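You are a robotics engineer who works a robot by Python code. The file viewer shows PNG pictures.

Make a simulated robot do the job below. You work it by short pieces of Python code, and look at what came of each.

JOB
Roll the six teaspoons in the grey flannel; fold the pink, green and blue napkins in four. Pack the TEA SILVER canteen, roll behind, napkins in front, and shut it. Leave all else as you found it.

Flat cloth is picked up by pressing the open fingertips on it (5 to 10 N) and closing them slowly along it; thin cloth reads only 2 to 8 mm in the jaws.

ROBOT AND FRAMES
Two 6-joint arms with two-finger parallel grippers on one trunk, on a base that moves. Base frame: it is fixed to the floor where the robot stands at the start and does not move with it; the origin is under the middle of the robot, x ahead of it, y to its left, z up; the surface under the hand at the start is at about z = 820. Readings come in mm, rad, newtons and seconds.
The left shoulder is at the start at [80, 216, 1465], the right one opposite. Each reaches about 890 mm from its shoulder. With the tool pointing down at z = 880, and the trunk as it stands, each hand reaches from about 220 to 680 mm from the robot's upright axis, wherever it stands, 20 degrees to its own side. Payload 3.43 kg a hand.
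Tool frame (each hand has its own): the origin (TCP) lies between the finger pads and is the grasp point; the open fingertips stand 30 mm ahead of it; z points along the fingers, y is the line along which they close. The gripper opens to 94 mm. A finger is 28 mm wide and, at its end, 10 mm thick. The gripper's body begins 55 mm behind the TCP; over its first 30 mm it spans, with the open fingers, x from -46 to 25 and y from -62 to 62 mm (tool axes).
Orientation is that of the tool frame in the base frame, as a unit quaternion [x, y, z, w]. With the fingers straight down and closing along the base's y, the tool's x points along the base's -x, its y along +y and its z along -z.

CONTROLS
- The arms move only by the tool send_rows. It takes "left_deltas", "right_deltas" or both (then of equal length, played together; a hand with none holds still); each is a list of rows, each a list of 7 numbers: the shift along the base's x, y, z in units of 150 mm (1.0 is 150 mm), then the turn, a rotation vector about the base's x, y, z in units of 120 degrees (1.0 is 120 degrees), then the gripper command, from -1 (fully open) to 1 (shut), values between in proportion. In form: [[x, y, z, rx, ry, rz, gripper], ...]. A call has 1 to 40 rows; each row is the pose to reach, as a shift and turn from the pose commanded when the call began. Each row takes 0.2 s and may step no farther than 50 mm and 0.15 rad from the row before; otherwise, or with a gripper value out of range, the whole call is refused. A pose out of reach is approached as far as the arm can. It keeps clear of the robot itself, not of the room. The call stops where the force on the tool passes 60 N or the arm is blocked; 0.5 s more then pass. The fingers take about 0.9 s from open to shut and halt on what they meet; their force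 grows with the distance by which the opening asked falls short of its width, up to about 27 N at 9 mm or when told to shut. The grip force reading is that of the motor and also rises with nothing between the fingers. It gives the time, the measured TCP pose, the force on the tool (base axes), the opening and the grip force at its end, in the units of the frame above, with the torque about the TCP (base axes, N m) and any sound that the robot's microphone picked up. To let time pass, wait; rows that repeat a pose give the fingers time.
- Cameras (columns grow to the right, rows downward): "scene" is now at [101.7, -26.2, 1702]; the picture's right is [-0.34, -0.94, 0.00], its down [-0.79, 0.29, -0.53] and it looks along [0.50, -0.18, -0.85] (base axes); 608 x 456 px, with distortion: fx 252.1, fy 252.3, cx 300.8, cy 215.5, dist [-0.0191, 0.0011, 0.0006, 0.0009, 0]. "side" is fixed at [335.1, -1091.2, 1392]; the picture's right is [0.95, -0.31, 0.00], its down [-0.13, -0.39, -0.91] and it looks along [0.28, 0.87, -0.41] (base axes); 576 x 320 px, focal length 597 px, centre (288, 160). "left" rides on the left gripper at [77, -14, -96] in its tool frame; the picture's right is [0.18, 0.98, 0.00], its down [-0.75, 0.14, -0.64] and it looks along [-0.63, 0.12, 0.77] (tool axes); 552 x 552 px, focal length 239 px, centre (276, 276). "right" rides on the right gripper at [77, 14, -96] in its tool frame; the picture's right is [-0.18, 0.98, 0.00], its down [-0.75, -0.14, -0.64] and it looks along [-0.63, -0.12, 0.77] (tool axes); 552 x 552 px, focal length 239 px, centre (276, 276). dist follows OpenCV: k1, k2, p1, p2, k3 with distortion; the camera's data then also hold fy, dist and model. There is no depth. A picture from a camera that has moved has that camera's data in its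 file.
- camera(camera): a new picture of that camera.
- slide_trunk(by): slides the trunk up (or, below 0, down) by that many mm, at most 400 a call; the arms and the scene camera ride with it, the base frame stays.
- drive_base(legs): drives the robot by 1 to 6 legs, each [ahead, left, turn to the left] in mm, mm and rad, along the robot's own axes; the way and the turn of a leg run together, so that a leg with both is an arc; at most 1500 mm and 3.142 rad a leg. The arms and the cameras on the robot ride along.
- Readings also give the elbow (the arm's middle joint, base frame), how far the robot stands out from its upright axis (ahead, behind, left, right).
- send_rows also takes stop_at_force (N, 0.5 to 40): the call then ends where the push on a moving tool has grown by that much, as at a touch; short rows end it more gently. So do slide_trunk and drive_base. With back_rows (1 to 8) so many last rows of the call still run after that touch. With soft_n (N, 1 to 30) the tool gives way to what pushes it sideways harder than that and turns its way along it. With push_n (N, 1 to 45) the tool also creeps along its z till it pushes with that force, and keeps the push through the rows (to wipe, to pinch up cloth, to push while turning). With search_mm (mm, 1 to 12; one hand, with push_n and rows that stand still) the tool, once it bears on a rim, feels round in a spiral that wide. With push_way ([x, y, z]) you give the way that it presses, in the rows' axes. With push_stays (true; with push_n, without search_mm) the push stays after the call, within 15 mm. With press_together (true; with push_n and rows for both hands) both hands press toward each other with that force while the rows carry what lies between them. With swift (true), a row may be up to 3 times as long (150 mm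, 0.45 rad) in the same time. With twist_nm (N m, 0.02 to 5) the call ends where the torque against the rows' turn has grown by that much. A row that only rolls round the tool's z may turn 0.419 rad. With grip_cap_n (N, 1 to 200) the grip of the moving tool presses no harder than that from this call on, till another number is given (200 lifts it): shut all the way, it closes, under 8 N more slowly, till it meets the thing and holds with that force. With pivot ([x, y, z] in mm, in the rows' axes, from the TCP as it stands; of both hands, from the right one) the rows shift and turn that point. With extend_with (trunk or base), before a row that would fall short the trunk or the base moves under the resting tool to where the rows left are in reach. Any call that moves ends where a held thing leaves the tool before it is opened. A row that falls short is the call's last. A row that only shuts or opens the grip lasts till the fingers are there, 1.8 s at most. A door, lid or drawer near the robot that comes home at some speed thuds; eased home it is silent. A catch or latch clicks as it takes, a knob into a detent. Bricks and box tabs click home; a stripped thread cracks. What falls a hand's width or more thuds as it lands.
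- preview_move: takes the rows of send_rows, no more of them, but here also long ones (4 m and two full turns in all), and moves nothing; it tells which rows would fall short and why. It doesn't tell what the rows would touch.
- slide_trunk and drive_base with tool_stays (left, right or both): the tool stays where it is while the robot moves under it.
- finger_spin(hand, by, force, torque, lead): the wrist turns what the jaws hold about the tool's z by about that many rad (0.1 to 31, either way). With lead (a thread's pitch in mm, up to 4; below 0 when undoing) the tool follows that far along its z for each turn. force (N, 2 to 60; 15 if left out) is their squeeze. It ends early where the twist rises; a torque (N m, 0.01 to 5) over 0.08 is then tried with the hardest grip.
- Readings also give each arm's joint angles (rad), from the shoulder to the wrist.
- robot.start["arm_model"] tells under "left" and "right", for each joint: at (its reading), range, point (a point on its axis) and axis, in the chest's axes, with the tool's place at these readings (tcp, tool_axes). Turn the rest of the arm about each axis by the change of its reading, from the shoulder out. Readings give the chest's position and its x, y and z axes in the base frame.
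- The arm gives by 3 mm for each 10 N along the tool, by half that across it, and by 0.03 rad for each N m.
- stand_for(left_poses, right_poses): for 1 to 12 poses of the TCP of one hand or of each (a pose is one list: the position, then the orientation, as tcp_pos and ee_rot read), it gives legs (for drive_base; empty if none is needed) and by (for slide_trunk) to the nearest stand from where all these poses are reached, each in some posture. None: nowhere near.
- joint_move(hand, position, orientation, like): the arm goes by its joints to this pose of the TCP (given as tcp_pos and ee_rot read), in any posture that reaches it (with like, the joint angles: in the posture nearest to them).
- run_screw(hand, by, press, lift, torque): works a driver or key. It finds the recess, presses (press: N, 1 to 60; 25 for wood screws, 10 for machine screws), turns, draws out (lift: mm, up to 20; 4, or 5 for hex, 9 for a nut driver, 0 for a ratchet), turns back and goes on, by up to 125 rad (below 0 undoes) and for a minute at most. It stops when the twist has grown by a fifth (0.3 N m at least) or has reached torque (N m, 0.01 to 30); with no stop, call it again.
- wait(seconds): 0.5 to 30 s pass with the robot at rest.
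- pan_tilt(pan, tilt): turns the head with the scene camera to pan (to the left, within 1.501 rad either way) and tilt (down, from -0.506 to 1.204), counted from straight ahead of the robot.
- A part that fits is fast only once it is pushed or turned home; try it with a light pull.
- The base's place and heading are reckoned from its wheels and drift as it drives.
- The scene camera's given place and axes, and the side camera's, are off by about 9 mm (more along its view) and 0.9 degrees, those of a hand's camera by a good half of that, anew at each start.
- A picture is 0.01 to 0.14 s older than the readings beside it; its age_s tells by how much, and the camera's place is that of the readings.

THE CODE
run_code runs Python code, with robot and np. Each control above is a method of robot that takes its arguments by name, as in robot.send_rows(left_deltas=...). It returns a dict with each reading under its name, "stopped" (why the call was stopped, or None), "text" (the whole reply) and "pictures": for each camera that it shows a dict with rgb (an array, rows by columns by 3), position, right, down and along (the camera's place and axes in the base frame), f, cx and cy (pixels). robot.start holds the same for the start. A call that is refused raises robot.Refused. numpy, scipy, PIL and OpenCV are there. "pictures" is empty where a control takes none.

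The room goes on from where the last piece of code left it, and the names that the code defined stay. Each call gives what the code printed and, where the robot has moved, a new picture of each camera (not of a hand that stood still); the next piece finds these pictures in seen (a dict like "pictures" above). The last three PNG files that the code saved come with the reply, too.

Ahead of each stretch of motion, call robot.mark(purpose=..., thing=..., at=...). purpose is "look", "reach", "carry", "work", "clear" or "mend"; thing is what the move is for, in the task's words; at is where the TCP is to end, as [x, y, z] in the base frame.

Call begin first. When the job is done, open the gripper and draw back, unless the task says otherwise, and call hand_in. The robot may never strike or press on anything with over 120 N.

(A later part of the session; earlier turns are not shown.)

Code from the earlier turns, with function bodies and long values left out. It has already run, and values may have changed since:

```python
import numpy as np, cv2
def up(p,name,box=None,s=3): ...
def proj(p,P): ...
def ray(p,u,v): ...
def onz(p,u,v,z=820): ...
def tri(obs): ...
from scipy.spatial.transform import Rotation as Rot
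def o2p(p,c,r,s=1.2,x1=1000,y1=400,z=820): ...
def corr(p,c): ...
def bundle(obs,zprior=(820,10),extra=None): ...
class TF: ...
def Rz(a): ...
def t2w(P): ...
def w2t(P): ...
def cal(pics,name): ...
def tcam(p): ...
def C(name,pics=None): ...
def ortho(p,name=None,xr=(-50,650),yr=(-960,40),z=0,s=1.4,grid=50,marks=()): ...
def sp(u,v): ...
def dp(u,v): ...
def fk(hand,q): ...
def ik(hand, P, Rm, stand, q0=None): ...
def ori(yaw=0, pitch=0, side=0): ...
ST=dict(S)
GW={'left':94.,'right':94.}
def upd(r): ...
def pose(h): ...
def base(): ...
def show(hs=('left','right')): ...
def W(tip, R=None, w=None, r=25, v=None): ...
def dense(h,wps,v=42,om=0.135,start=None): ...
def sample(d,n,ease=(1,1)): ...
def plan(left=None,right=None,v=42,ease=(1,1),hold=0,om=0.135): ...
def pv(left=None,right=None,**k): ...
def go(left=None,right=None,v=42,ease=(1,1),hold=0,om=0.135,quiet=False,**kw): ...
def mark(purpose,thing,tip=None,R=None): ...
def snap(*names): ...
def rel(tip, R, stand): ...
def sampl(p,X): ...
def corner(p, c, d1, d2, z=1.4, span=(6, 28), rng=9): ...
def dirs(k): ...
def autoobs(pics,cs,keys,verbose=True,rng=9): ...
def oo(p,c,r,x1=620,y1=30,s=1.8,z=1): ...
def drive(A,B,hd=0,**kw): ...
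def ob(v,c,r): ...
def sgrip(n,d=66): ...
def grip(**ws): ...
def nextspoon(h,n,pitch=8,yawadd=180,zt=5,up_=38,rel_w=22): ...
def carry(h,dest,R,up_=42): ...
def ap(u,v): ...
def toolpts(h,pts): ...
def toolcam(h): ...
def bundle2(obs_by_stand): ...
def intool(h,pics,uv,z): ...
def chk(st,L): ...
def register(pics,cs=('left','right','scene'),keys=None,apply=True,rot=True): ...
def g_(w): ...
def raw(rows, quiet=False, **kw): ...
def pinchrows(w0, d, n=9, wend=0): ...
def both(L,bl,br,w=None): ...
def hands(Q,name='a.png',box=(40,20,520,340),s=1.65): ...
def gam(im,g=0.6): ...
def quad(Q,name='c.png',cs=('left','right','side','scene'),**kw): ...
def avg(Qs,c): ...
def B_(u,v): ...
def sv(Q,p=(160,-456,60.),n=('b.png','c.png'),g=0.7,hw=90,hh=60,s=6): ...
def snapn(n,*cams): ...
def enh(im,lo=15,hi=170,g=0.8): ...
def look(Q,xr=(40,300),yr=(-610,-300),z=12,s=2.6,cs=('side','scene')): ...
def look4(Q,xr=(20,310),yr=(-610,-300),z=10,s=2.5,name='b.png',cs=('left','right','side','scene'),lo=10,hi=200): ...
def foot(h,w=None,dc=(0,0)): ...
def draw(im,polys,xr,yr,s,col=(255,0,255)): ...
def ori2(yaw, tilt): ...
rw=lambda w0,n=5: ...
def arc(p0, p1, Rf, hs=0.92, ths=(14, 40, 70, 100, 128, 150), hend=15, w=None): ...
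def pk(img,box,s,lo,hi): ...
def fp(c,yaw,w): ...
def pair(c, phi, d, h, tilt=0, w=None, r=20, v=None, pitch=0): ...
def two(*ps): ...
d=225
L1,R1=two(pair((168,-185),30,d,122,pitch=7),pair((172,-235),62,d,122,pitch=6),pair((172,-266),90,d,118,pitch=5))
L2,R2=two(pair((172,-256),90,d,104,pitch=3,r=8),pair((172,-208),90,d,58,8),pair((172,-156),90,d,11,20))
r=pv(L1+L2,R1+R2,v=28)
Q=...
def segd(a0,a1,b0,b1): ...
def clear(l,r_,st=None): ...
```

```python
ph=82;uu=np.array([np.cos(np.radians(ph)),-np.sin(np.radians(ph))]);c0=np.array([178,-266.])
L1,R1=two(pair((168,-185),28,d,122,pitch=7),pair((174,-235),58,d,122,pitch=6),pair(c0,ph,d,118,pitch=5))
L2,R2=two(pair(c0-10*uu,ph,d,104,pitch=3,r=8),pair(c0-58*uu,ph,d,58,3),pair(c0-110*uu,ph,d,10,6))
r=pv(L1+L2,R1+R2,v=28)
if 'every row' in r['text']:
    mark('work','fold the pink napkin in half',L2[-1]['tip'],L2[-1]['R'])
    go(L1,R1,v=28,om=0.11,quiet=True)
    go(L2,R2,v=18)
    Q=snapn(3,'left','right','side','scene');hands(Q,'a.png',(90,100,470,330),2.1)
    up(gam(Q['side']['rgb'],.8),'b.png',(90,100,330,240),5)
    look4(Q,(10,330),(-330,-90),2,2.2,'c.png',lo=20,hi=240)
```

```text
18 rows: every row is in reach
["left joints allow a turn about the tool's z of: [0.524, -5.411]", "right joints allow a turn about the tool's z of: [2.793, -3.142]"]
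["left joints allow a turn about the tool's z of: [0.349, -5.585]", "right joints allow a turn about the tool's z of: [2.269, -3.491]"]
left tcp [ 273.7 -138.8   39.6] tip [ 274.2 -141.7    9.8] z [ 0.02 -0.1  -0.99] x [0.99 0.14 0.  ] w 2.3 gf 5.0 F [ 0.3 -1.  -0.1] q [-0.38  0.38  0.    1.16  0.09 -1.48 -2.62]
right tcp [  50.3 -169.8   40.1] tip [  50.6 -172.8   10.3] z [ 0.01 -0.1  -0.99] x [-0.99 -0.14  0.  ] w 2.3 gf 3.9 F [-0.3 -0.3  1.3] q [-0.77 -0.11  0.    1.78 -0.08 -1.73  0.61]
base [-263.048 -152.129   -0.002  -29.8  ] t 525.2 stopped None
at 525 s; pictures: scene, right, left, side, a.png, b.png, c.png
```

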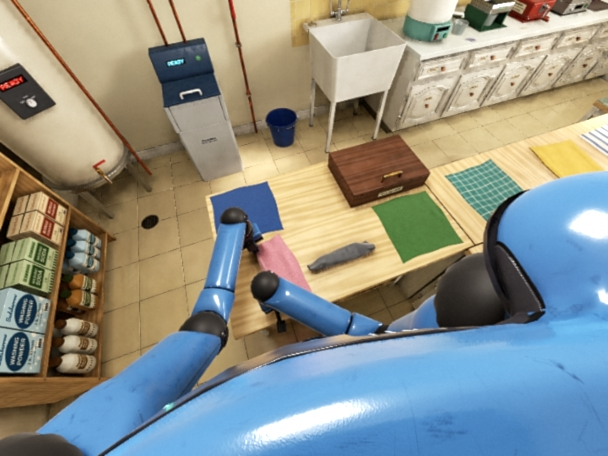

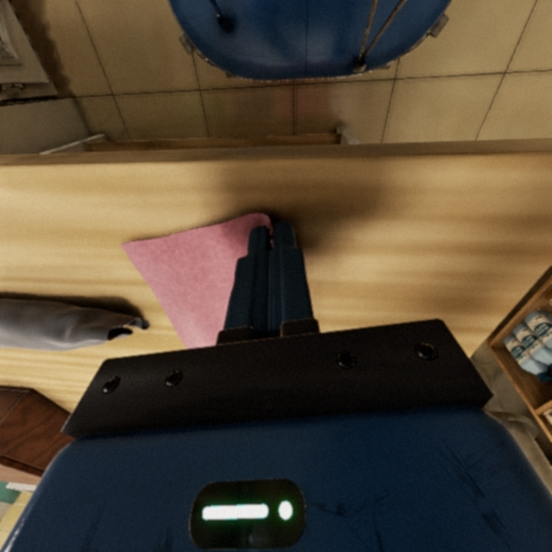

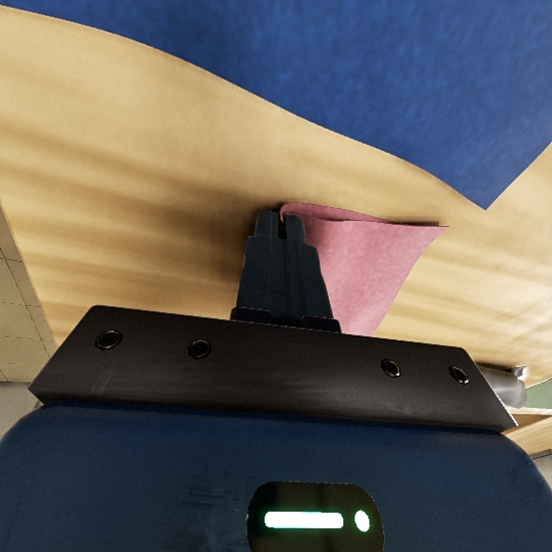

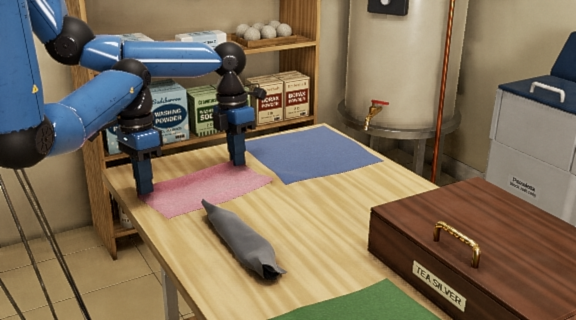

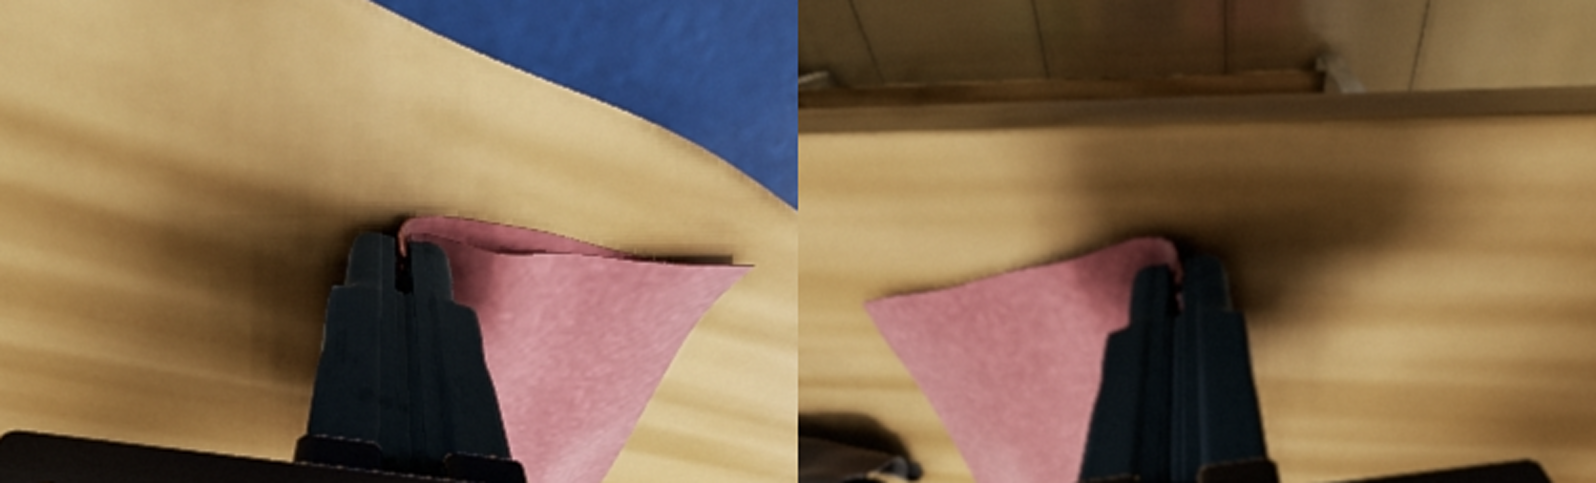

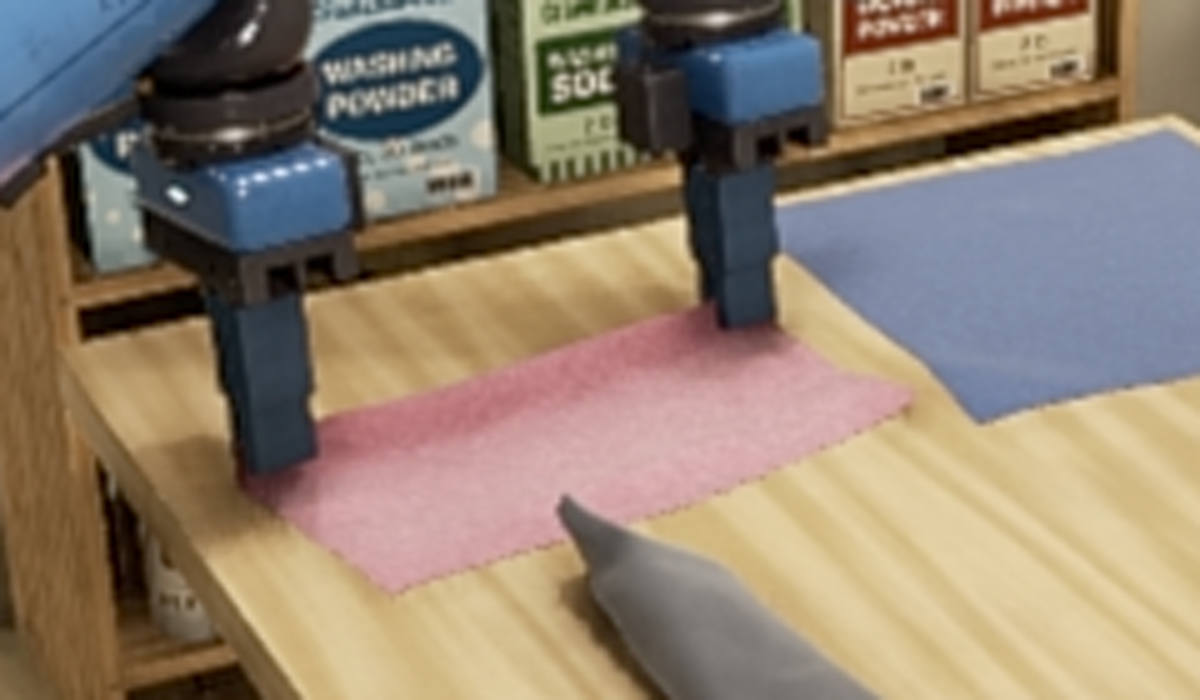

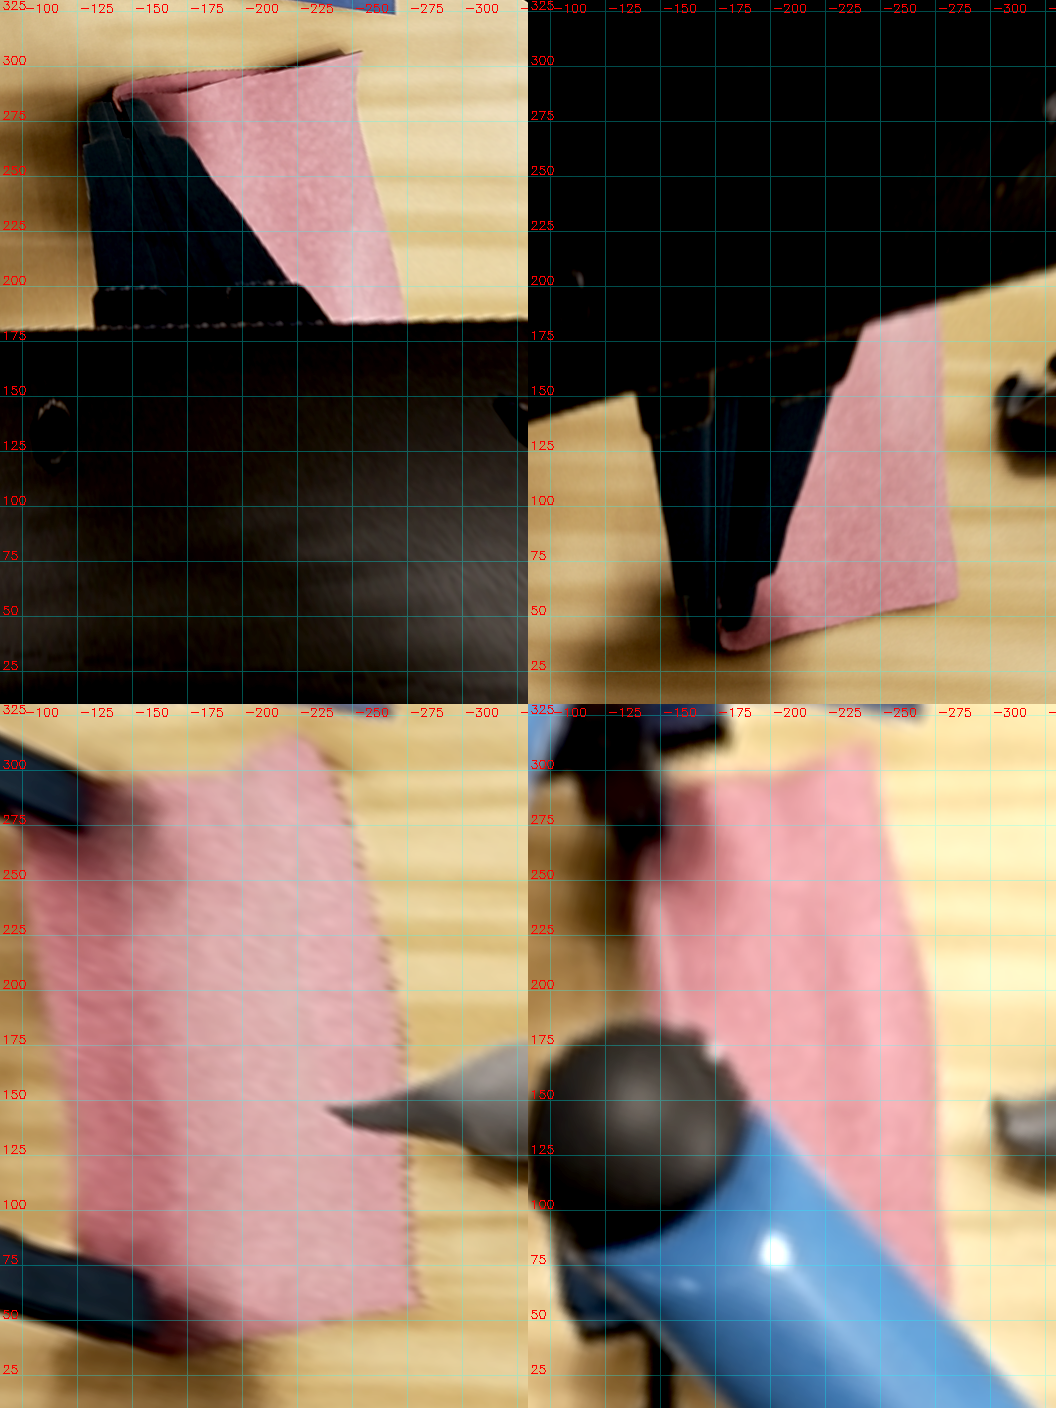

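```python
def sweep_and_rise(c,ph,d,tilt=6,h=10):
    uu=np.array([np.cos(np.radians(ph)),-np.sin(np.radians(ph))])
    return two(pair(c-9*uu,ph,d,h+1,tilt,26,r=0,v=4),pair(c-38*uu,ph,d,h+3,tilt*.5,28,r=6,v=12),pair(c-40*uu,ph,d,48,0,34,r=15))
L,R=sweep_and_rise(c0-110*uu,ph,d)
L+= [W([230,-110,56],ori(-125),60,r=30),W([161,-146,40],ori(-82),72)]
R+= [W([100,-240,56],ori(50),60,r=30),W([176,-262,42],ori(98),72)]
r=pv(L,R,v=30);print([clear(a,b)[0] for a,b in zip(L,R)])
if 'every row' in r['text']:
    mark('reach','middle of the pink napkin',L[-1]['tip'],L[-1]['R'])
    go(L[:3],R[:3],v=24,ease=(1,0),quiet=True);go(L[3:],R[3:],v=30,ease=(0,1))
    Q=snapn(4,'left','right','side','scene');hands(Q,'a.png',(40,60,520,330),1.7)
    up(gam(Q['side']['rgb'],.8),'b.png',(90,100,330,240),5)
    look4(Q,(10,330),(-330,-90),2,2.2,'c.png',lo=20,hi=240)
```

```text
19 rows: every row is in reach
[112, 105, 106, 170, 117]
["left joints allow a turn about the tool's z of: [0.349, -5.585]", "right joints allow a turn about the tool's z of: [2.269, -3.665]"]
["left joints allow a turn about the tool's z of: [2.094, -3.84]", "right joints allow a turn about the tool's z of: [4.363, -1.571]"]
left tcp [ 160.7 -146.2   70.6] tip [ 160.8 -146.1   40.6] z [ 0.  0. -1.] x [-0.14  0.99  0.  ] w 72.3 gf 0.1 F [ 1.3 -1.1  0.1] q [-0.55  0.12  0.    1.62 -0.   -1.74 -0.87]
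right tcp [ 176.6 -261.4   71.9] tip [ 176.6 -261.5   41.9] z [-0. -0. -1.] x [ 0.14 -0.99  0.  ] w 71.5 gf 0.0 F [1.5 0.1 0.6] q [-0.3   0.05  0.    1.71 -0.   -1.76 -1.42]
base [-263.048 -152.129   -0.002  -29.8  ] t 530.3 stopped None
at 530 s; pictures: scene, right, left, side, a.png, b.png, c.png
```

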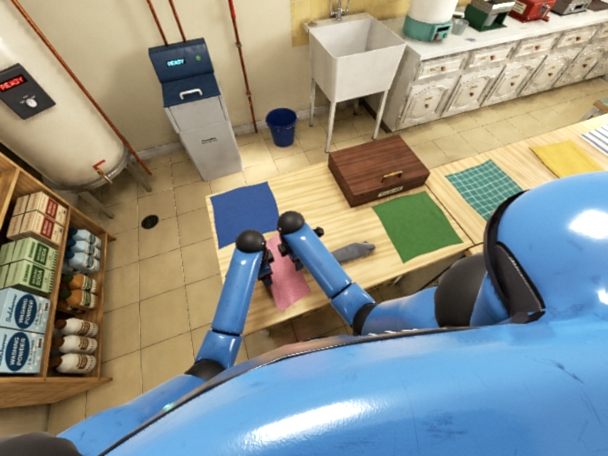

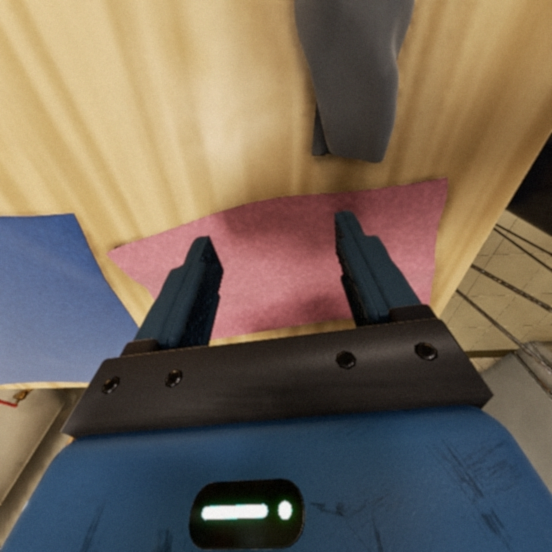

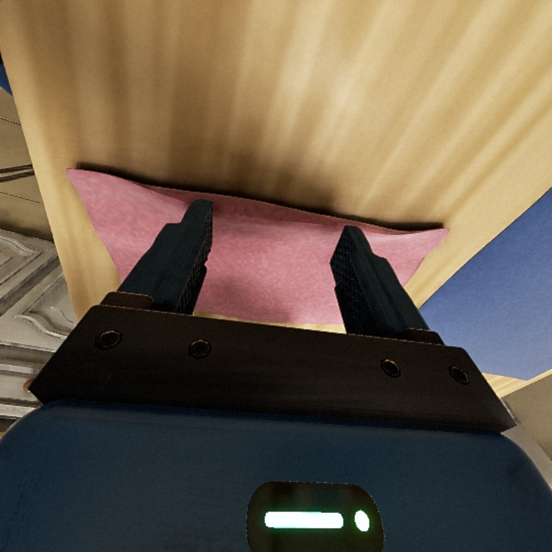

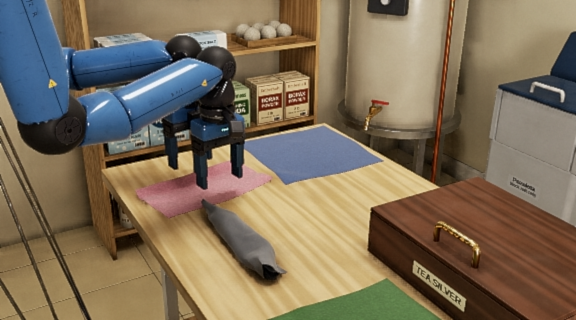

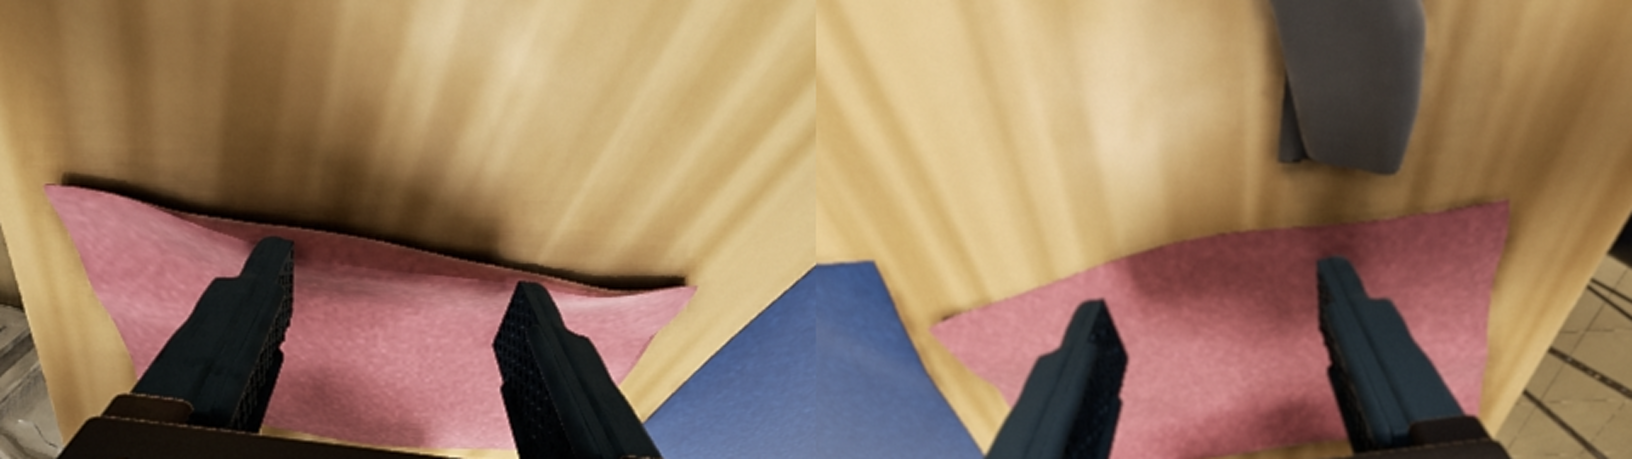

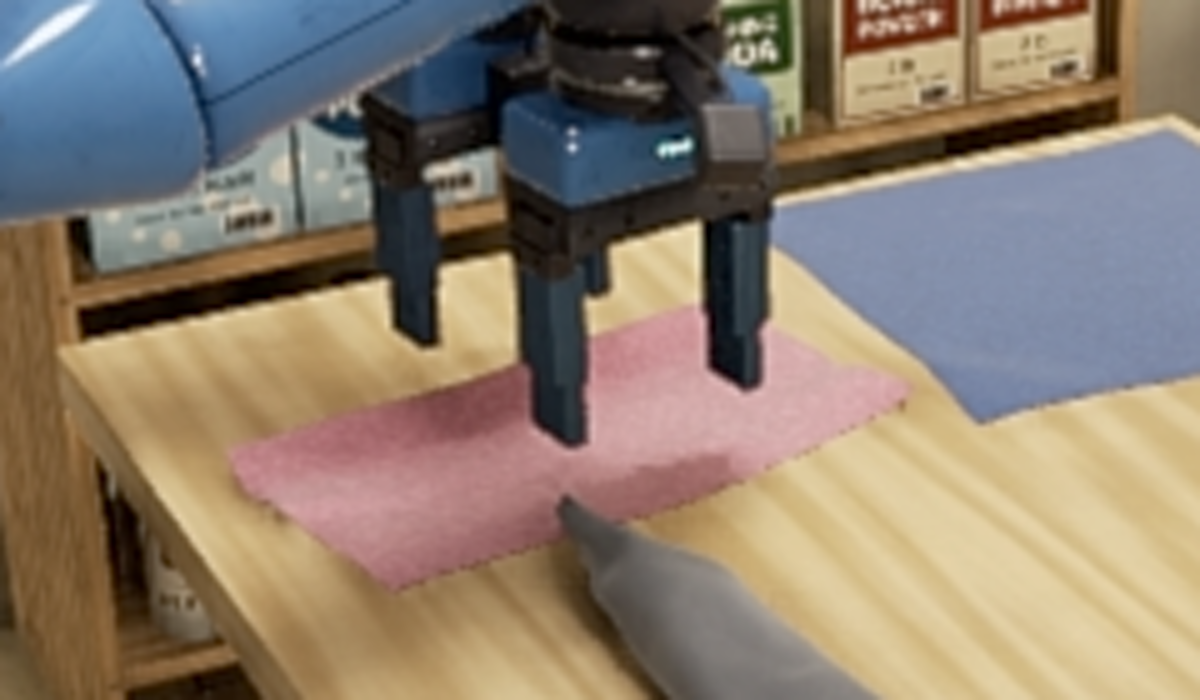

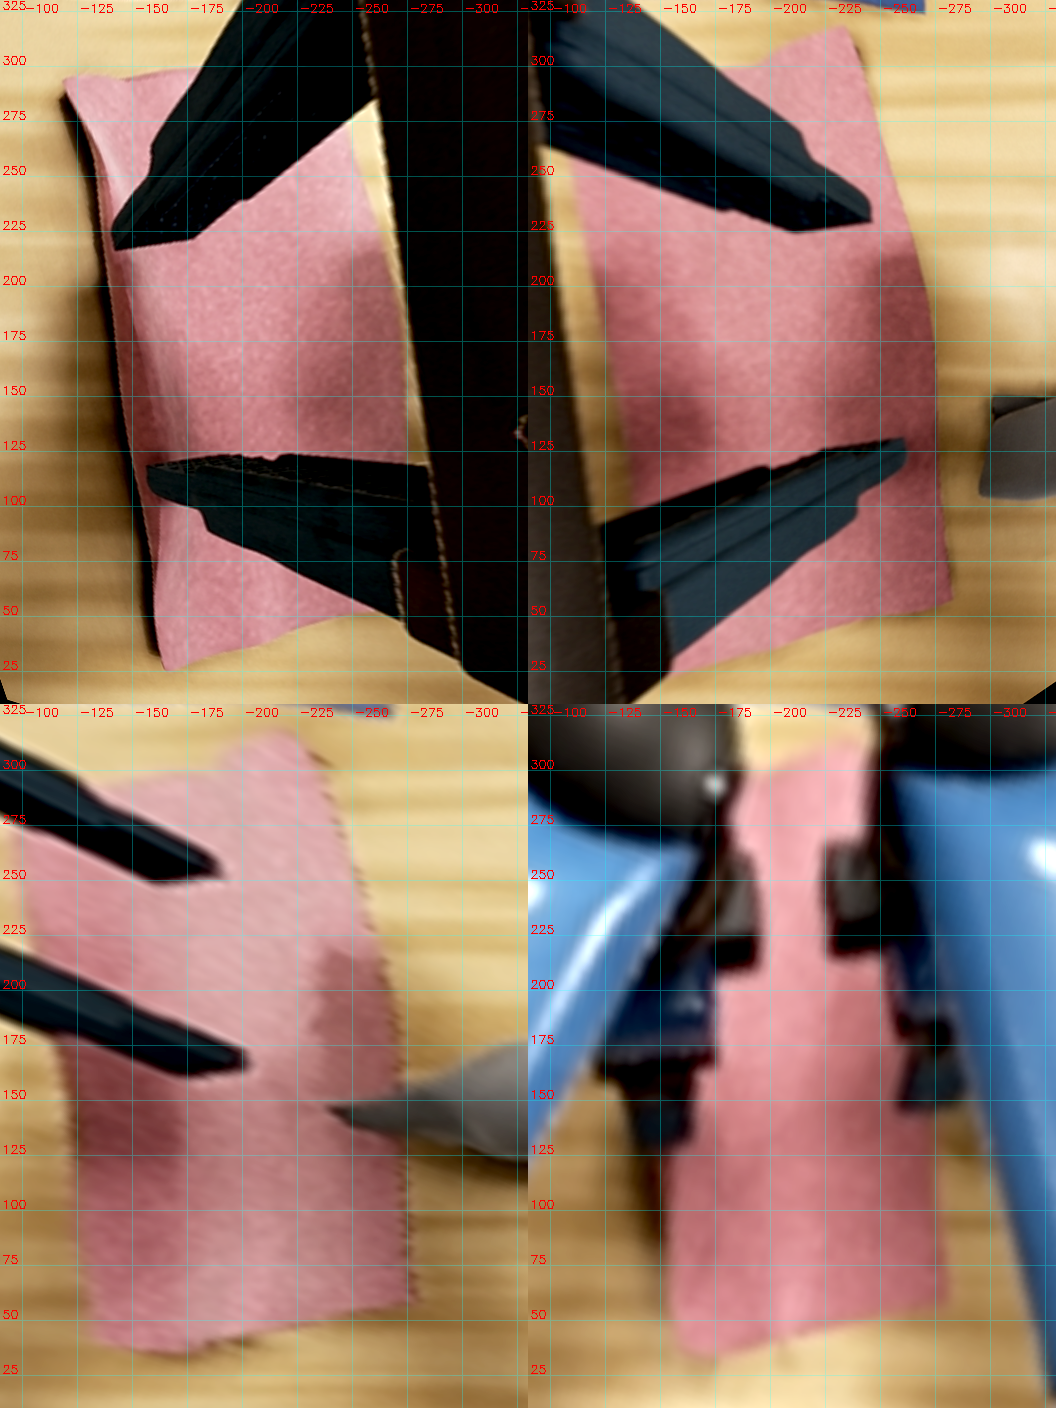

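```python
import inspect
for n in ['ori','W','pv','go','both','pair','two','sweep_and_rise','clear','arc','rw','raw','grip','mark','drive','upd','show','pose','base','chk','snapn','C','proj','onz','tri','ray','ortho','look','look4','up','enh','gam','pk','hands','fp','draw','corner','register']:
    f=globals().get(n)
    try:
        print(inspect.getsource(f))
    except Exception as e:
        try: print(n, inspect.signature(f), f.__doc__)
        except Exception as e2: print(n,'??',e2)
show()
```

```text
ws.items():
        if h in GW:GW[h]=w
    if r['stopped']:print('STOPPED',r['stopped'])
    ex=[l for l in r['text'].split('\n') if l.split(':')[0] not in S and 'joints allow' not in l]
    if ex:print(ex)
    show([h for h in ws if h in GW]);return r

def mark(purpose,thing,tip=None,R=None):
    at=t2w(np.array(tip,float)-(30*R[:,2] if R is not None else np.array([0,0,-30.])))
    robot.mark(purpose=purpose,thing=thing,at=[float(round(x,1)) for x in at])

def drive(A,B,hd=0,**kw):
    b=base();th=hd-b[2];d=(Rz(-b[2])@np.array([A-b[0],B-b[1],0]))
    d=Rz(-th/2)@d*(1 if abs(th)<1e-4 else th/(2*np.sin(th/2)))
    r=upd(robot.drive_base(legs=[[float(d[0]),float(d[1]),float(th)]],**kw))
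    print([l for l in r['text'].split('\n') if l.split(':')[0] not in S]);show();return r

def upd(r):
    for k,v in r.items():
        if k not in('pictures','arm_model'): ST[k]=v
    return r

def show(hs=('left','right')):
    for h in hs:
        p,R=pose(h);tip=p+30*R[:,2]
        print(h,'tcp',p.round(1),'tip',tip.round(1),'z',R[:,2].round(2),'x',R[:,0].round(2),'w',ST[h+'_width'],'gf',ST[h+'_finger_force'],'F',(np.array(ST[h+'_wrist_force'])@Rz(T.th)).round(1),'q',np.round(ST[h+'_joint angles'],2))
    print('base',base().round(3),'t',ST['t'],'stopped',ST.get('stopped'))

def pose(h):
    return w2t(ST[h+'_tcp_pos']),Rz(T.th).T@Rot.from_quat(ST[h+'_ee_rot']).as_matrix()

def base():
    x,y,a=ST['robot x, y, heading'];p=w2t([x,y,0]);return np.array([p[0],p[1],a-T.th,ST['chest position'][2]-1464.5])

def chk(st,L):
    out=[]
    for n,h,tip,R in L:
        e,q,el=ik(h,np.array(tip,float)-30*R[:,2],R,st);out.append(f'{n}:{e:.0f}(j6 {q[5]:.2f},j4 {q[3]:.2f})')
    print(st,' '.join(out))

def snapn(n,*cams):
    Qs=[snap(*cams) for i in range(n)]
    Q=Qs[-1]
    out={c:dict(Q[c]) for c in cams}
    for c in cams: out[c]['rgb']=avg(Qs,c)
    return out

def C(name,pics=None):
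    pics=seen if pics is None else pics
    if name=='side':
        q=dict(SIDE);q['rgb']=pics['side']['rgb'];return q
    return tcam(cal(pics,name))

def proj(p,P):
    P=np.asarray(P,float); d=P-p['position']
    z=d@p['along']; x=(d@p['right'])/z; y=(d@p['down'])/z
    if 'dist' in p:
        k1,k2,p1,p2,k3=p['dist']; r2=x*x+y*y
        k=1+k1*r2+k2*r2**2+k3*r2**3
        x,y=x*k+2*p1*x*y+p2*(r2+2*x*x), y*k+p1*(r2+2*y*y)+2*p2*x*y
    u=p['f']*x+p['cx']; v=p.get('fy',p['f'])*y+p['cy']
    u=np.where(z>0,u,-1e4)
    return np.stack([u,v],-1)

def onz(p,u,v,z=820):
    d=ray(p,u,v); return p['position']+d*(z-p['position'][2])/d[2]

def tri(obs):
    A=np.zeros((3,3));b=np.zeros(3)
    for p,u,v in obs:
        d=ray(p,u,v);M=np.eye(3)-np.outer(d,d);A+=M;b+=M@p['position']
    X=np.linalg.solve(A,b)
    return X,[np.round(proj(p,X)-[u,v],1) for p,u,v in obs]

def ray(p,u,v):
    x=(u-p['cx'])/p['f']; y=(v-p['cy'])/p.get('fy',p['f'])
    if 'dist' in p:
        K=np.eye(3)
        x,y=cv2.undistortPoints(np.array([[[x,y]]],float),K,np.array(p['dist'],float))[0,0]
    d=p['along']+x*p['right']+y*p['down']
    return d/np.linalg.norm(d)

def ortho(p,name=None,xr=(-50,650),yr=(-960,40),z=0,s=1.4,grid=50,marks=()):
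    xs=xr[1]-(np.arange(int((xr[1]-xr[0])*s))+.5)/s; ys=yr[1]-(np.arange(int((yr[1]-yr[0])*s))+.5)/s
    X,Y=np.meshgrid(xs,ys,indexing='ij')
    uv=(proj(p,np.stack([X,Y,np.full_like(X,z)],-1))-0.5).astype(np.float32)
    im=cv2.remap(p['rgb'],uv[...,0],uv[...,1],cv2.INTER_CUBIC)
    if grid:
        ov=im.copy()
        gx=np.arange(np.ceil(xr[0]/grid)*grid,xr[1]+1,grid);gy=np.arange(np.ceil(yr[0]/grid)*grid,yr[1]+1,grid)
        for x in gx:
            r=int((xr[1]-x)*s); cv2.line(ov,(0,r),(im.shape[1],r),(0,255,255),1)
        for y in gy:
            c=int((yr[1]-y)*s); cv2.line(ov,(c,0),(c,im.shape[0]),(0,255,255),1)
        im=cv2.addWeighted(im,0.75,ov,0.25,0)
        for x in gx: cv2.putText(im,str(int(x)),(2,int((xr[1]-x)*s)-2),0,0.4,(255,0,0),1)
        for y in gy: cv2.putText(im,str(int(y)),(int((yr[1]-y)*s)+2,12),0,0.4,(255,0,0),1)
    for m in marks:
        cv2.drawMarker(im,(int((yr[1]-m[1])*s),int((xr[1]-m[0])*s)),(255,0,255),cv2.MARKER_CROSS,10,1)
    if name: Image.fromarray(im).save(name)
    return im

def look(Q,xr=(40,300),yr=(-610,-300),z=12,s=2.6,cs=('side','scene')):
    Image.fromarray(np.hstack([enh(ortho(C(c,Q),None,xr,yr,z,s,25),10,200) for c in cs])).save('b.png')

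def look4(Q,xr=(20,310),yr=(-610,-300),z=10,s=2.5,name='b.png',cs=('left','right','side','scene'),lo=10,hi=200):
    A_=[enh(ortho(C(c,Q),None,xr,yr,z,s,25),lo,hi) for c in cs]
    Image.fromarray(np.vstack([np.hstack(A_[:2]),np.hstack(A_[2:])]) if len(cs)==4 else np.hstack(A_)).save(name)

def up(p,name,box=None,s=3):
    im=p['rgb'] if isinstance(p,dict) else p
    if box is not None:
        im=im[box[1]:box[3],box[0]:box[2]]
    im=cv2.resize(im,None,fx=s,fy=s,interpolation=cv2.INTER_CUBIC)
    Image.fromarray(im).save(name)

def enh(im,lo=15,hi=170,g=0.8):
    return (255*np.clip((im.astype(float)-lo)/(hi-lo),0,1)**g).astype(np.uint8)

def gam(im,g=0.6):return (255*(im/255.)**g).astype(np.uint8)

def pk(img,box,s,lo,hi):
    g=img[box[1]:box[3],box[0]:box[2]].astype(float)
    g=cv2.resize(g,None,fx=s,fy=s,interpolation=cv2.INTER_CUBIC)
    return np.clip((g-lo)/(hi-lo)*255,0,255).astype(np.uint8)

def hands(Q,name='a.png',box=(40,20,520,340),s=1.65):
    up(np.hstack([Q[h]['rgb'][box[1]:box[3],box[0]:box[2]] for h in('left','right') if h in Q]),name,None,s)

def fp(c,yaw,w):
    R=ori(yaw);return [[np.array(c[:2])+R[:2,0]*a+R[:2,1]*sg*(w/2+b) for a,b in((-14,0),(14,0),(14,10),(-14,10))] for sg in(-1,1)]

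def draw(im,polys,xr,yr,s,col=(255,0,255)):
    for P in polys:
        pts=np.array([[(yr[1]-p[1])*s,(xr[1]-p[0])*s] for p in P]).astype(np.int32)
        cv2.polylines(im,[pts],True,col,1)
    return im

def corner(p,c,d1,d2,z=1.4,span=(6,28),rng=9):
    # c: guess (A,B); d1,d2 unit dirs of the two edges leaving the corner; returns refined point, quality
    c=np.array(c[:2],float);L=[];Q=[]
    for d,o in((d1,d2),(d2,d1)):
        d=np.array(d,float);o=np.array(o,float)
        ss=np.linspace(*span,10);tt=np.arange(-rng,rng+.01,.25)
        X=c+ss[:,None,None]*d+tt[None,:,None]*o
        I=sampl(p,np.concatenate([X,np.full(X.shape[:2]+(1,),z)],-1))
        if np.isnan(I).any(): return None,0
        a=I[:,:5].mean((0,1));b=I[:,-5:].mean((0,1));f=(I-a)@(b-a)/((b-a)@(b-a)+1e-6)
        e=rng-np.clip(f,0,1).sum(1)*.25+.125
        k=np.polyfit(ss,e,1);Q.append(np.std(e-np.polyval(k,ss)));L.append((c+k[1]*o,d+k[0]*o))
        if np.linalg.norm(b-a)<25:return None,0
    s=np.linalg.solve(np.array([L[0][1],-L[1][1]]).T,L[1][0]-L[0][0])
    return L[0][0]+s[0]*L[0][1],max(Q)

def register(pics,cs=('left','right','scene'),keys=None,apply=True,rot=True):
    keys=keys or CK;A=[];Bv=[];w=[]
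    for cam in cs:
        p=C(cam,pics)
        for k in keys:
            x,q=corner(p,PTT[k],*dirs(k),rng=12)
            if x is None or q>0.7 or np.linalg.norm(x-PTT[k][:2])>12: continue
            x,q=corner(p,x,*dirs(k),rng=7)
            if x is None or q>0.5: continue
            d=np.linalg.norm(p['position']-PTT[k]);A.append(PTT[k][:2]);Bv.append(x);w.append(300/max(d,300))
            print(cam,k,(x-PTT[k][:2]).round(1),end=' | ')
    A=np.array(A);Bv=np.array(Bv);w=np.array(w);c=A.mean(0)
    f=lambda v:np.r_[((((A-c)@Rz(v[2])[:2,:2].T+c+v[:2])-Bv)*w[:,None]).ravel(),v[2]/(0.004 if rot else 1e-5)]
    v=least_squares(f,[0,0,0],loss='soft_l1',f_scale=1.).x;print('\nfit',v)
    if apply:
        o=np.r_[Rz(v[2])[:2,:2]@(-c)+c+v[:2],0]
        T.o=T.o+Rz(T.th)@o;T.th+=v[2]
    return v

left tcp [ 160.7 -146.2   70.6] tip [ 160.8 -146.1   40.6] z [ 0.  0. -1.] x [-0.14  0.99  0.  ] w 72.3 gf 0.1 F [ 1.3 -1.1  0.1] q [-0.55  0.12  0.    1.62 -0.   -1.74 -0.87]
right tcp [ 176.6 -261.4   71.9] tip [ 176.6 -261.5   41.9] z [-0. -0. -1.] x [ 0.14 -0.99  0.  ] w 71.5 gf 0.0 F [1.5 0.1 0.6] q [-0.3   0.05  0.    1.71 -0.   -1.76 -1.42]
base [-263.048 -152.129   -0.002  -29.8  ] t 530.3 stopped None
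at 530 s; pictures: none, as the robot has not moved
```

```python
Q=snapn(3,'left','right','scene','side')
look4(Q,xr=(-20,360),yr=(-400,20),z=3,s=1.9,name='b.png',lo=10,hi=235)
up(np.hstack([Q['scene']['rgb'],np.vstack([Q['side']['rgb'],np.zeros((136,576,3),np.uint8)])]),'c.png',None,1.5)
hands(Q,'a.png',box=(0,0,552,552),s=1.5)
```

```text
at 530 s; pictures: b.png, c.png, a.png
```

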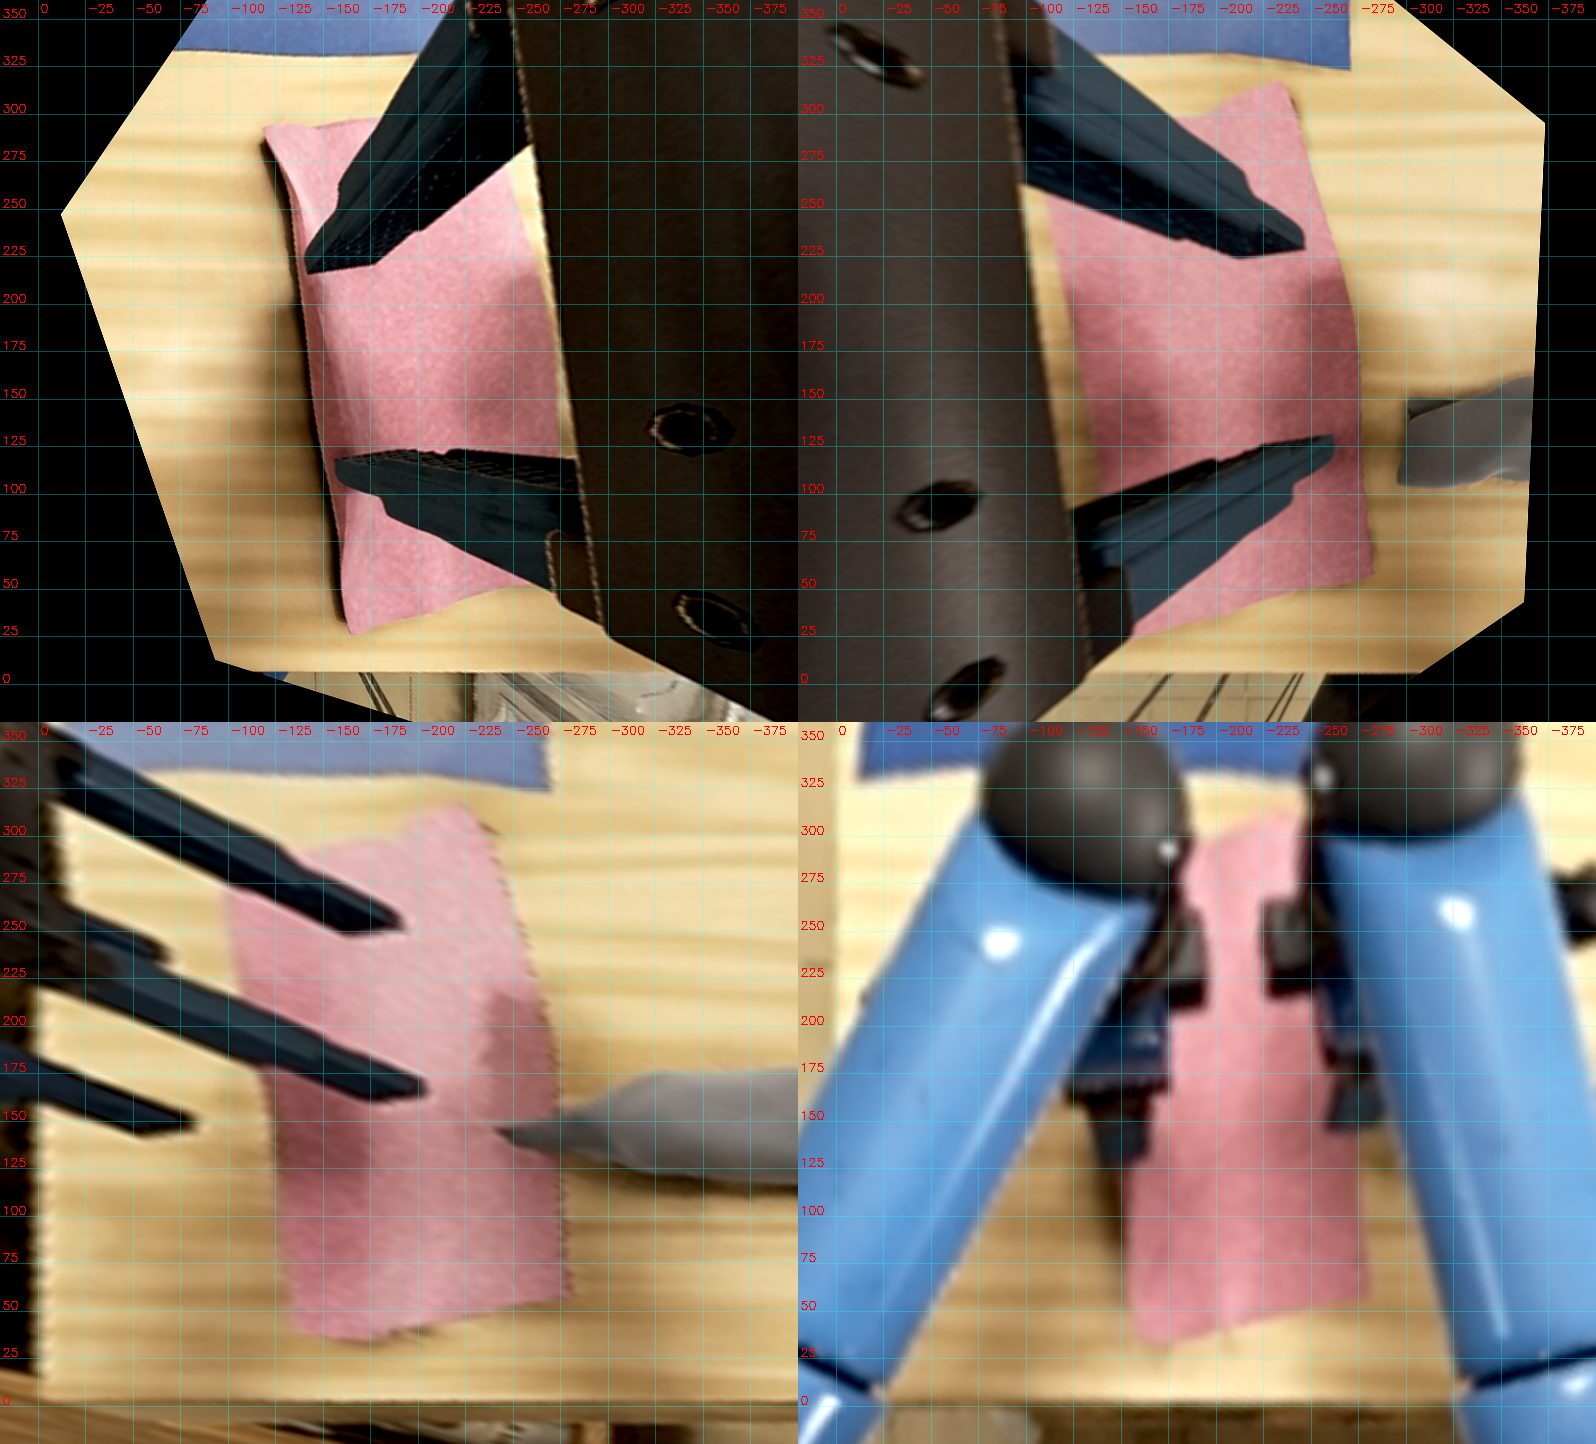

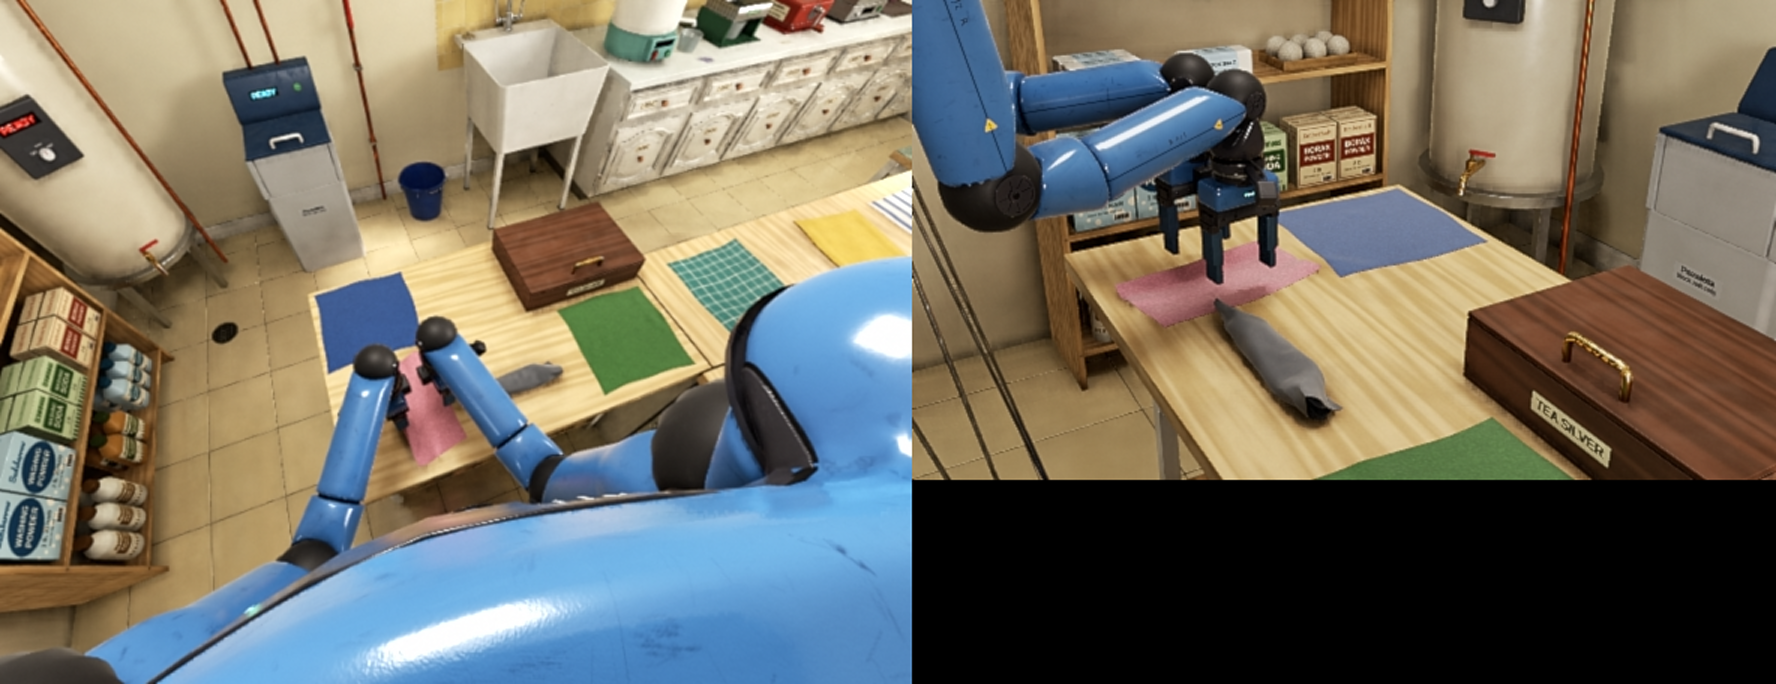

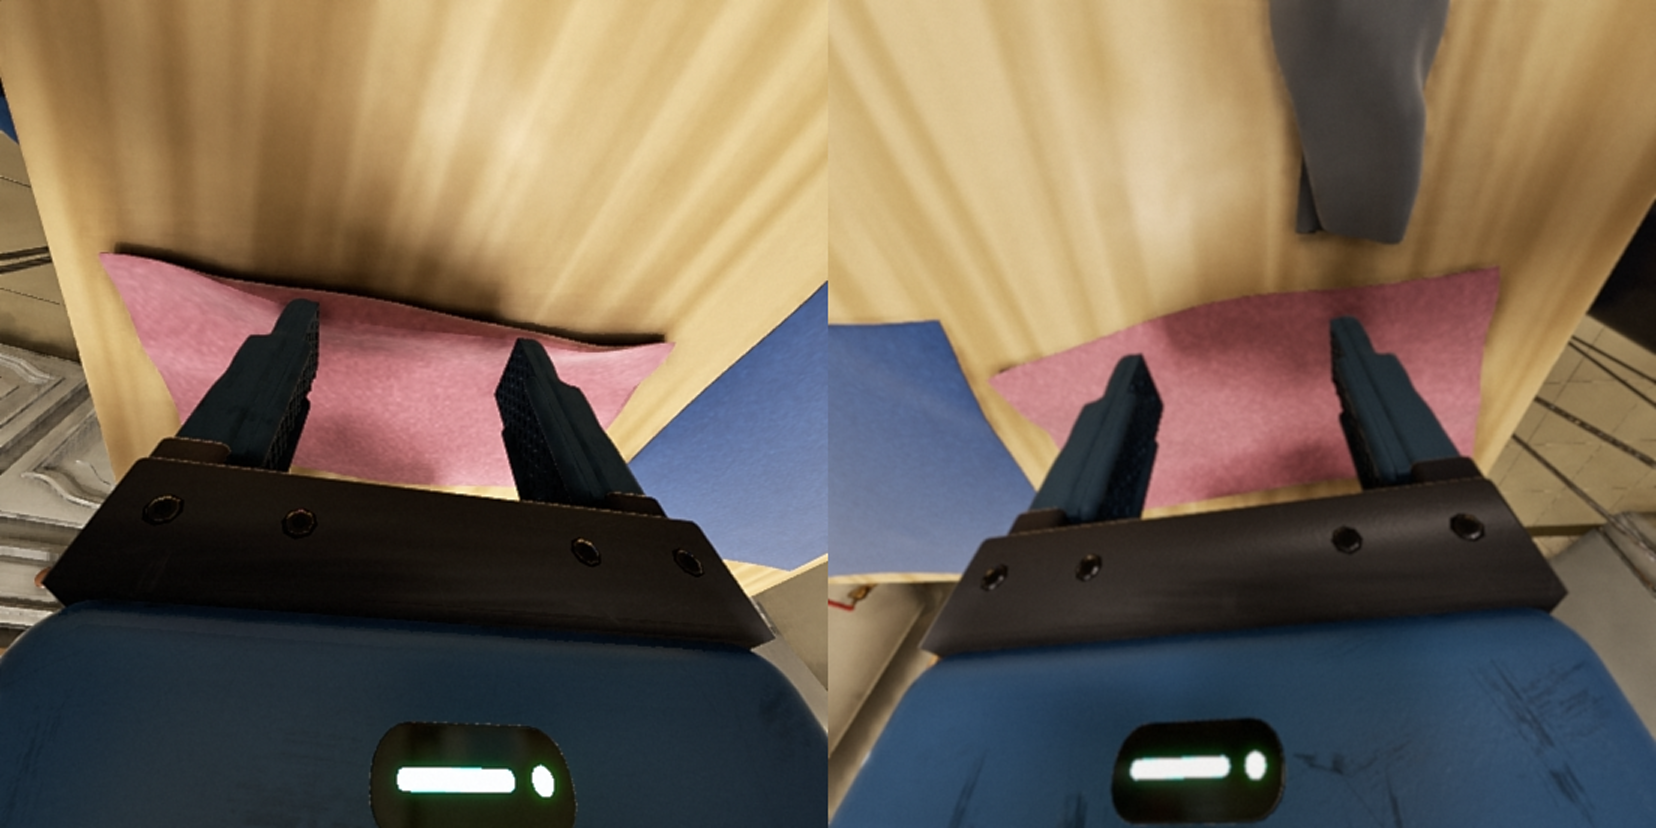

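```python
Lt=[163,-150,4.5];Rt=[183,-257,4.5]
l=W(Lt,ori(-80),68);r=W(Rt,ori(100),68)
print(clear(l,r))
mark('reach','pink napkin',Lt,ori(-80))
go([W([163,-150,16],ori(-80),68,r=5),W(Lt,ori(-80),68,v=8)],[W([183,-257,16],ori(100),68,r=5),W(Rt,ori(100),68,v=8)],v=22)
mark('work','pink napkin',Lt,ori(-80))
raw({'left':rw(68,7),'right':rw(68,7)},push_n=8)
Q=snapn(2,'left','right','side')
hands(Q,'a.png',box=(60,80,500,340),s=2)
up(Q['side'],'b.png',(100,100,330,260),5)
```

```text
(109, (0, array([ 1.48, -1.62, -0.84])), (0, array([ 1.56, -1.64, -1.45])))
["left joints allow a turn about the tool's z of: [2.094, -2.618]", "right joints allow a turn about the tool's z of: [2.618, -1.571]"]
left tcp [ 163.1 -149.7   34.7] tip [ 163.1 -149.8    4.7] z [-0. -0. -1.] x [-0.17  0.98 -0.  ] w 68.4 gf 0.1 F [-0.2 -0.6  0.5] q [-0.55  0.13  0.    1.49  0.   -1.62 -0.84]
right tcp [ 182.2 -257.2   34.2] tip [ 182.2 -257.     4.2] z [ 0.    0.01 -1.  ] x [ 0.17 -0.98 -0.01] w 68.4 gf 0.0 F [ 1.5 -1.2  0.9] q [-0.3   0.06  0.    1.57  0.   -1.63 -1.45]
base [-263.048 -152.129   -0.001  -29.8  ] t 531.8 stopped None
['left_mean force: [-0.58, -0.62, 7.42]', 'right_mean force: [0.41, -0.75, 7.45]']
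left tcp [ 162.9 -151.3   32.6] tip [ 162.9 -151.5    2.6] z [-0.   -0.01 -1.  ] x [-0.17  0.98 -0.01] w 9.1 gf 25.2 F [-2.4 -3.8  8. ] q [-0.55  0.13  0.    1.48  0.01 -1.61 -0.84]
right tcp [ 182.6 -256.4   33.1] tip [ 182.9 -256.5    3.1] z [ 0.01 -0.   -1.  ] x [ 0.18 -0.98  0.  ] w 7.8 gf 15.6 F [0.7 1.2 8.9] q [-0.3   0.06  0.    1.56 -0.   -1.62 -1.45]
base [-263.145 -152.108   -0.001  -29.8  ] t 535.9 stopped None
at 536 s; pictures: scene, right, left, side, a.png, b.png
```

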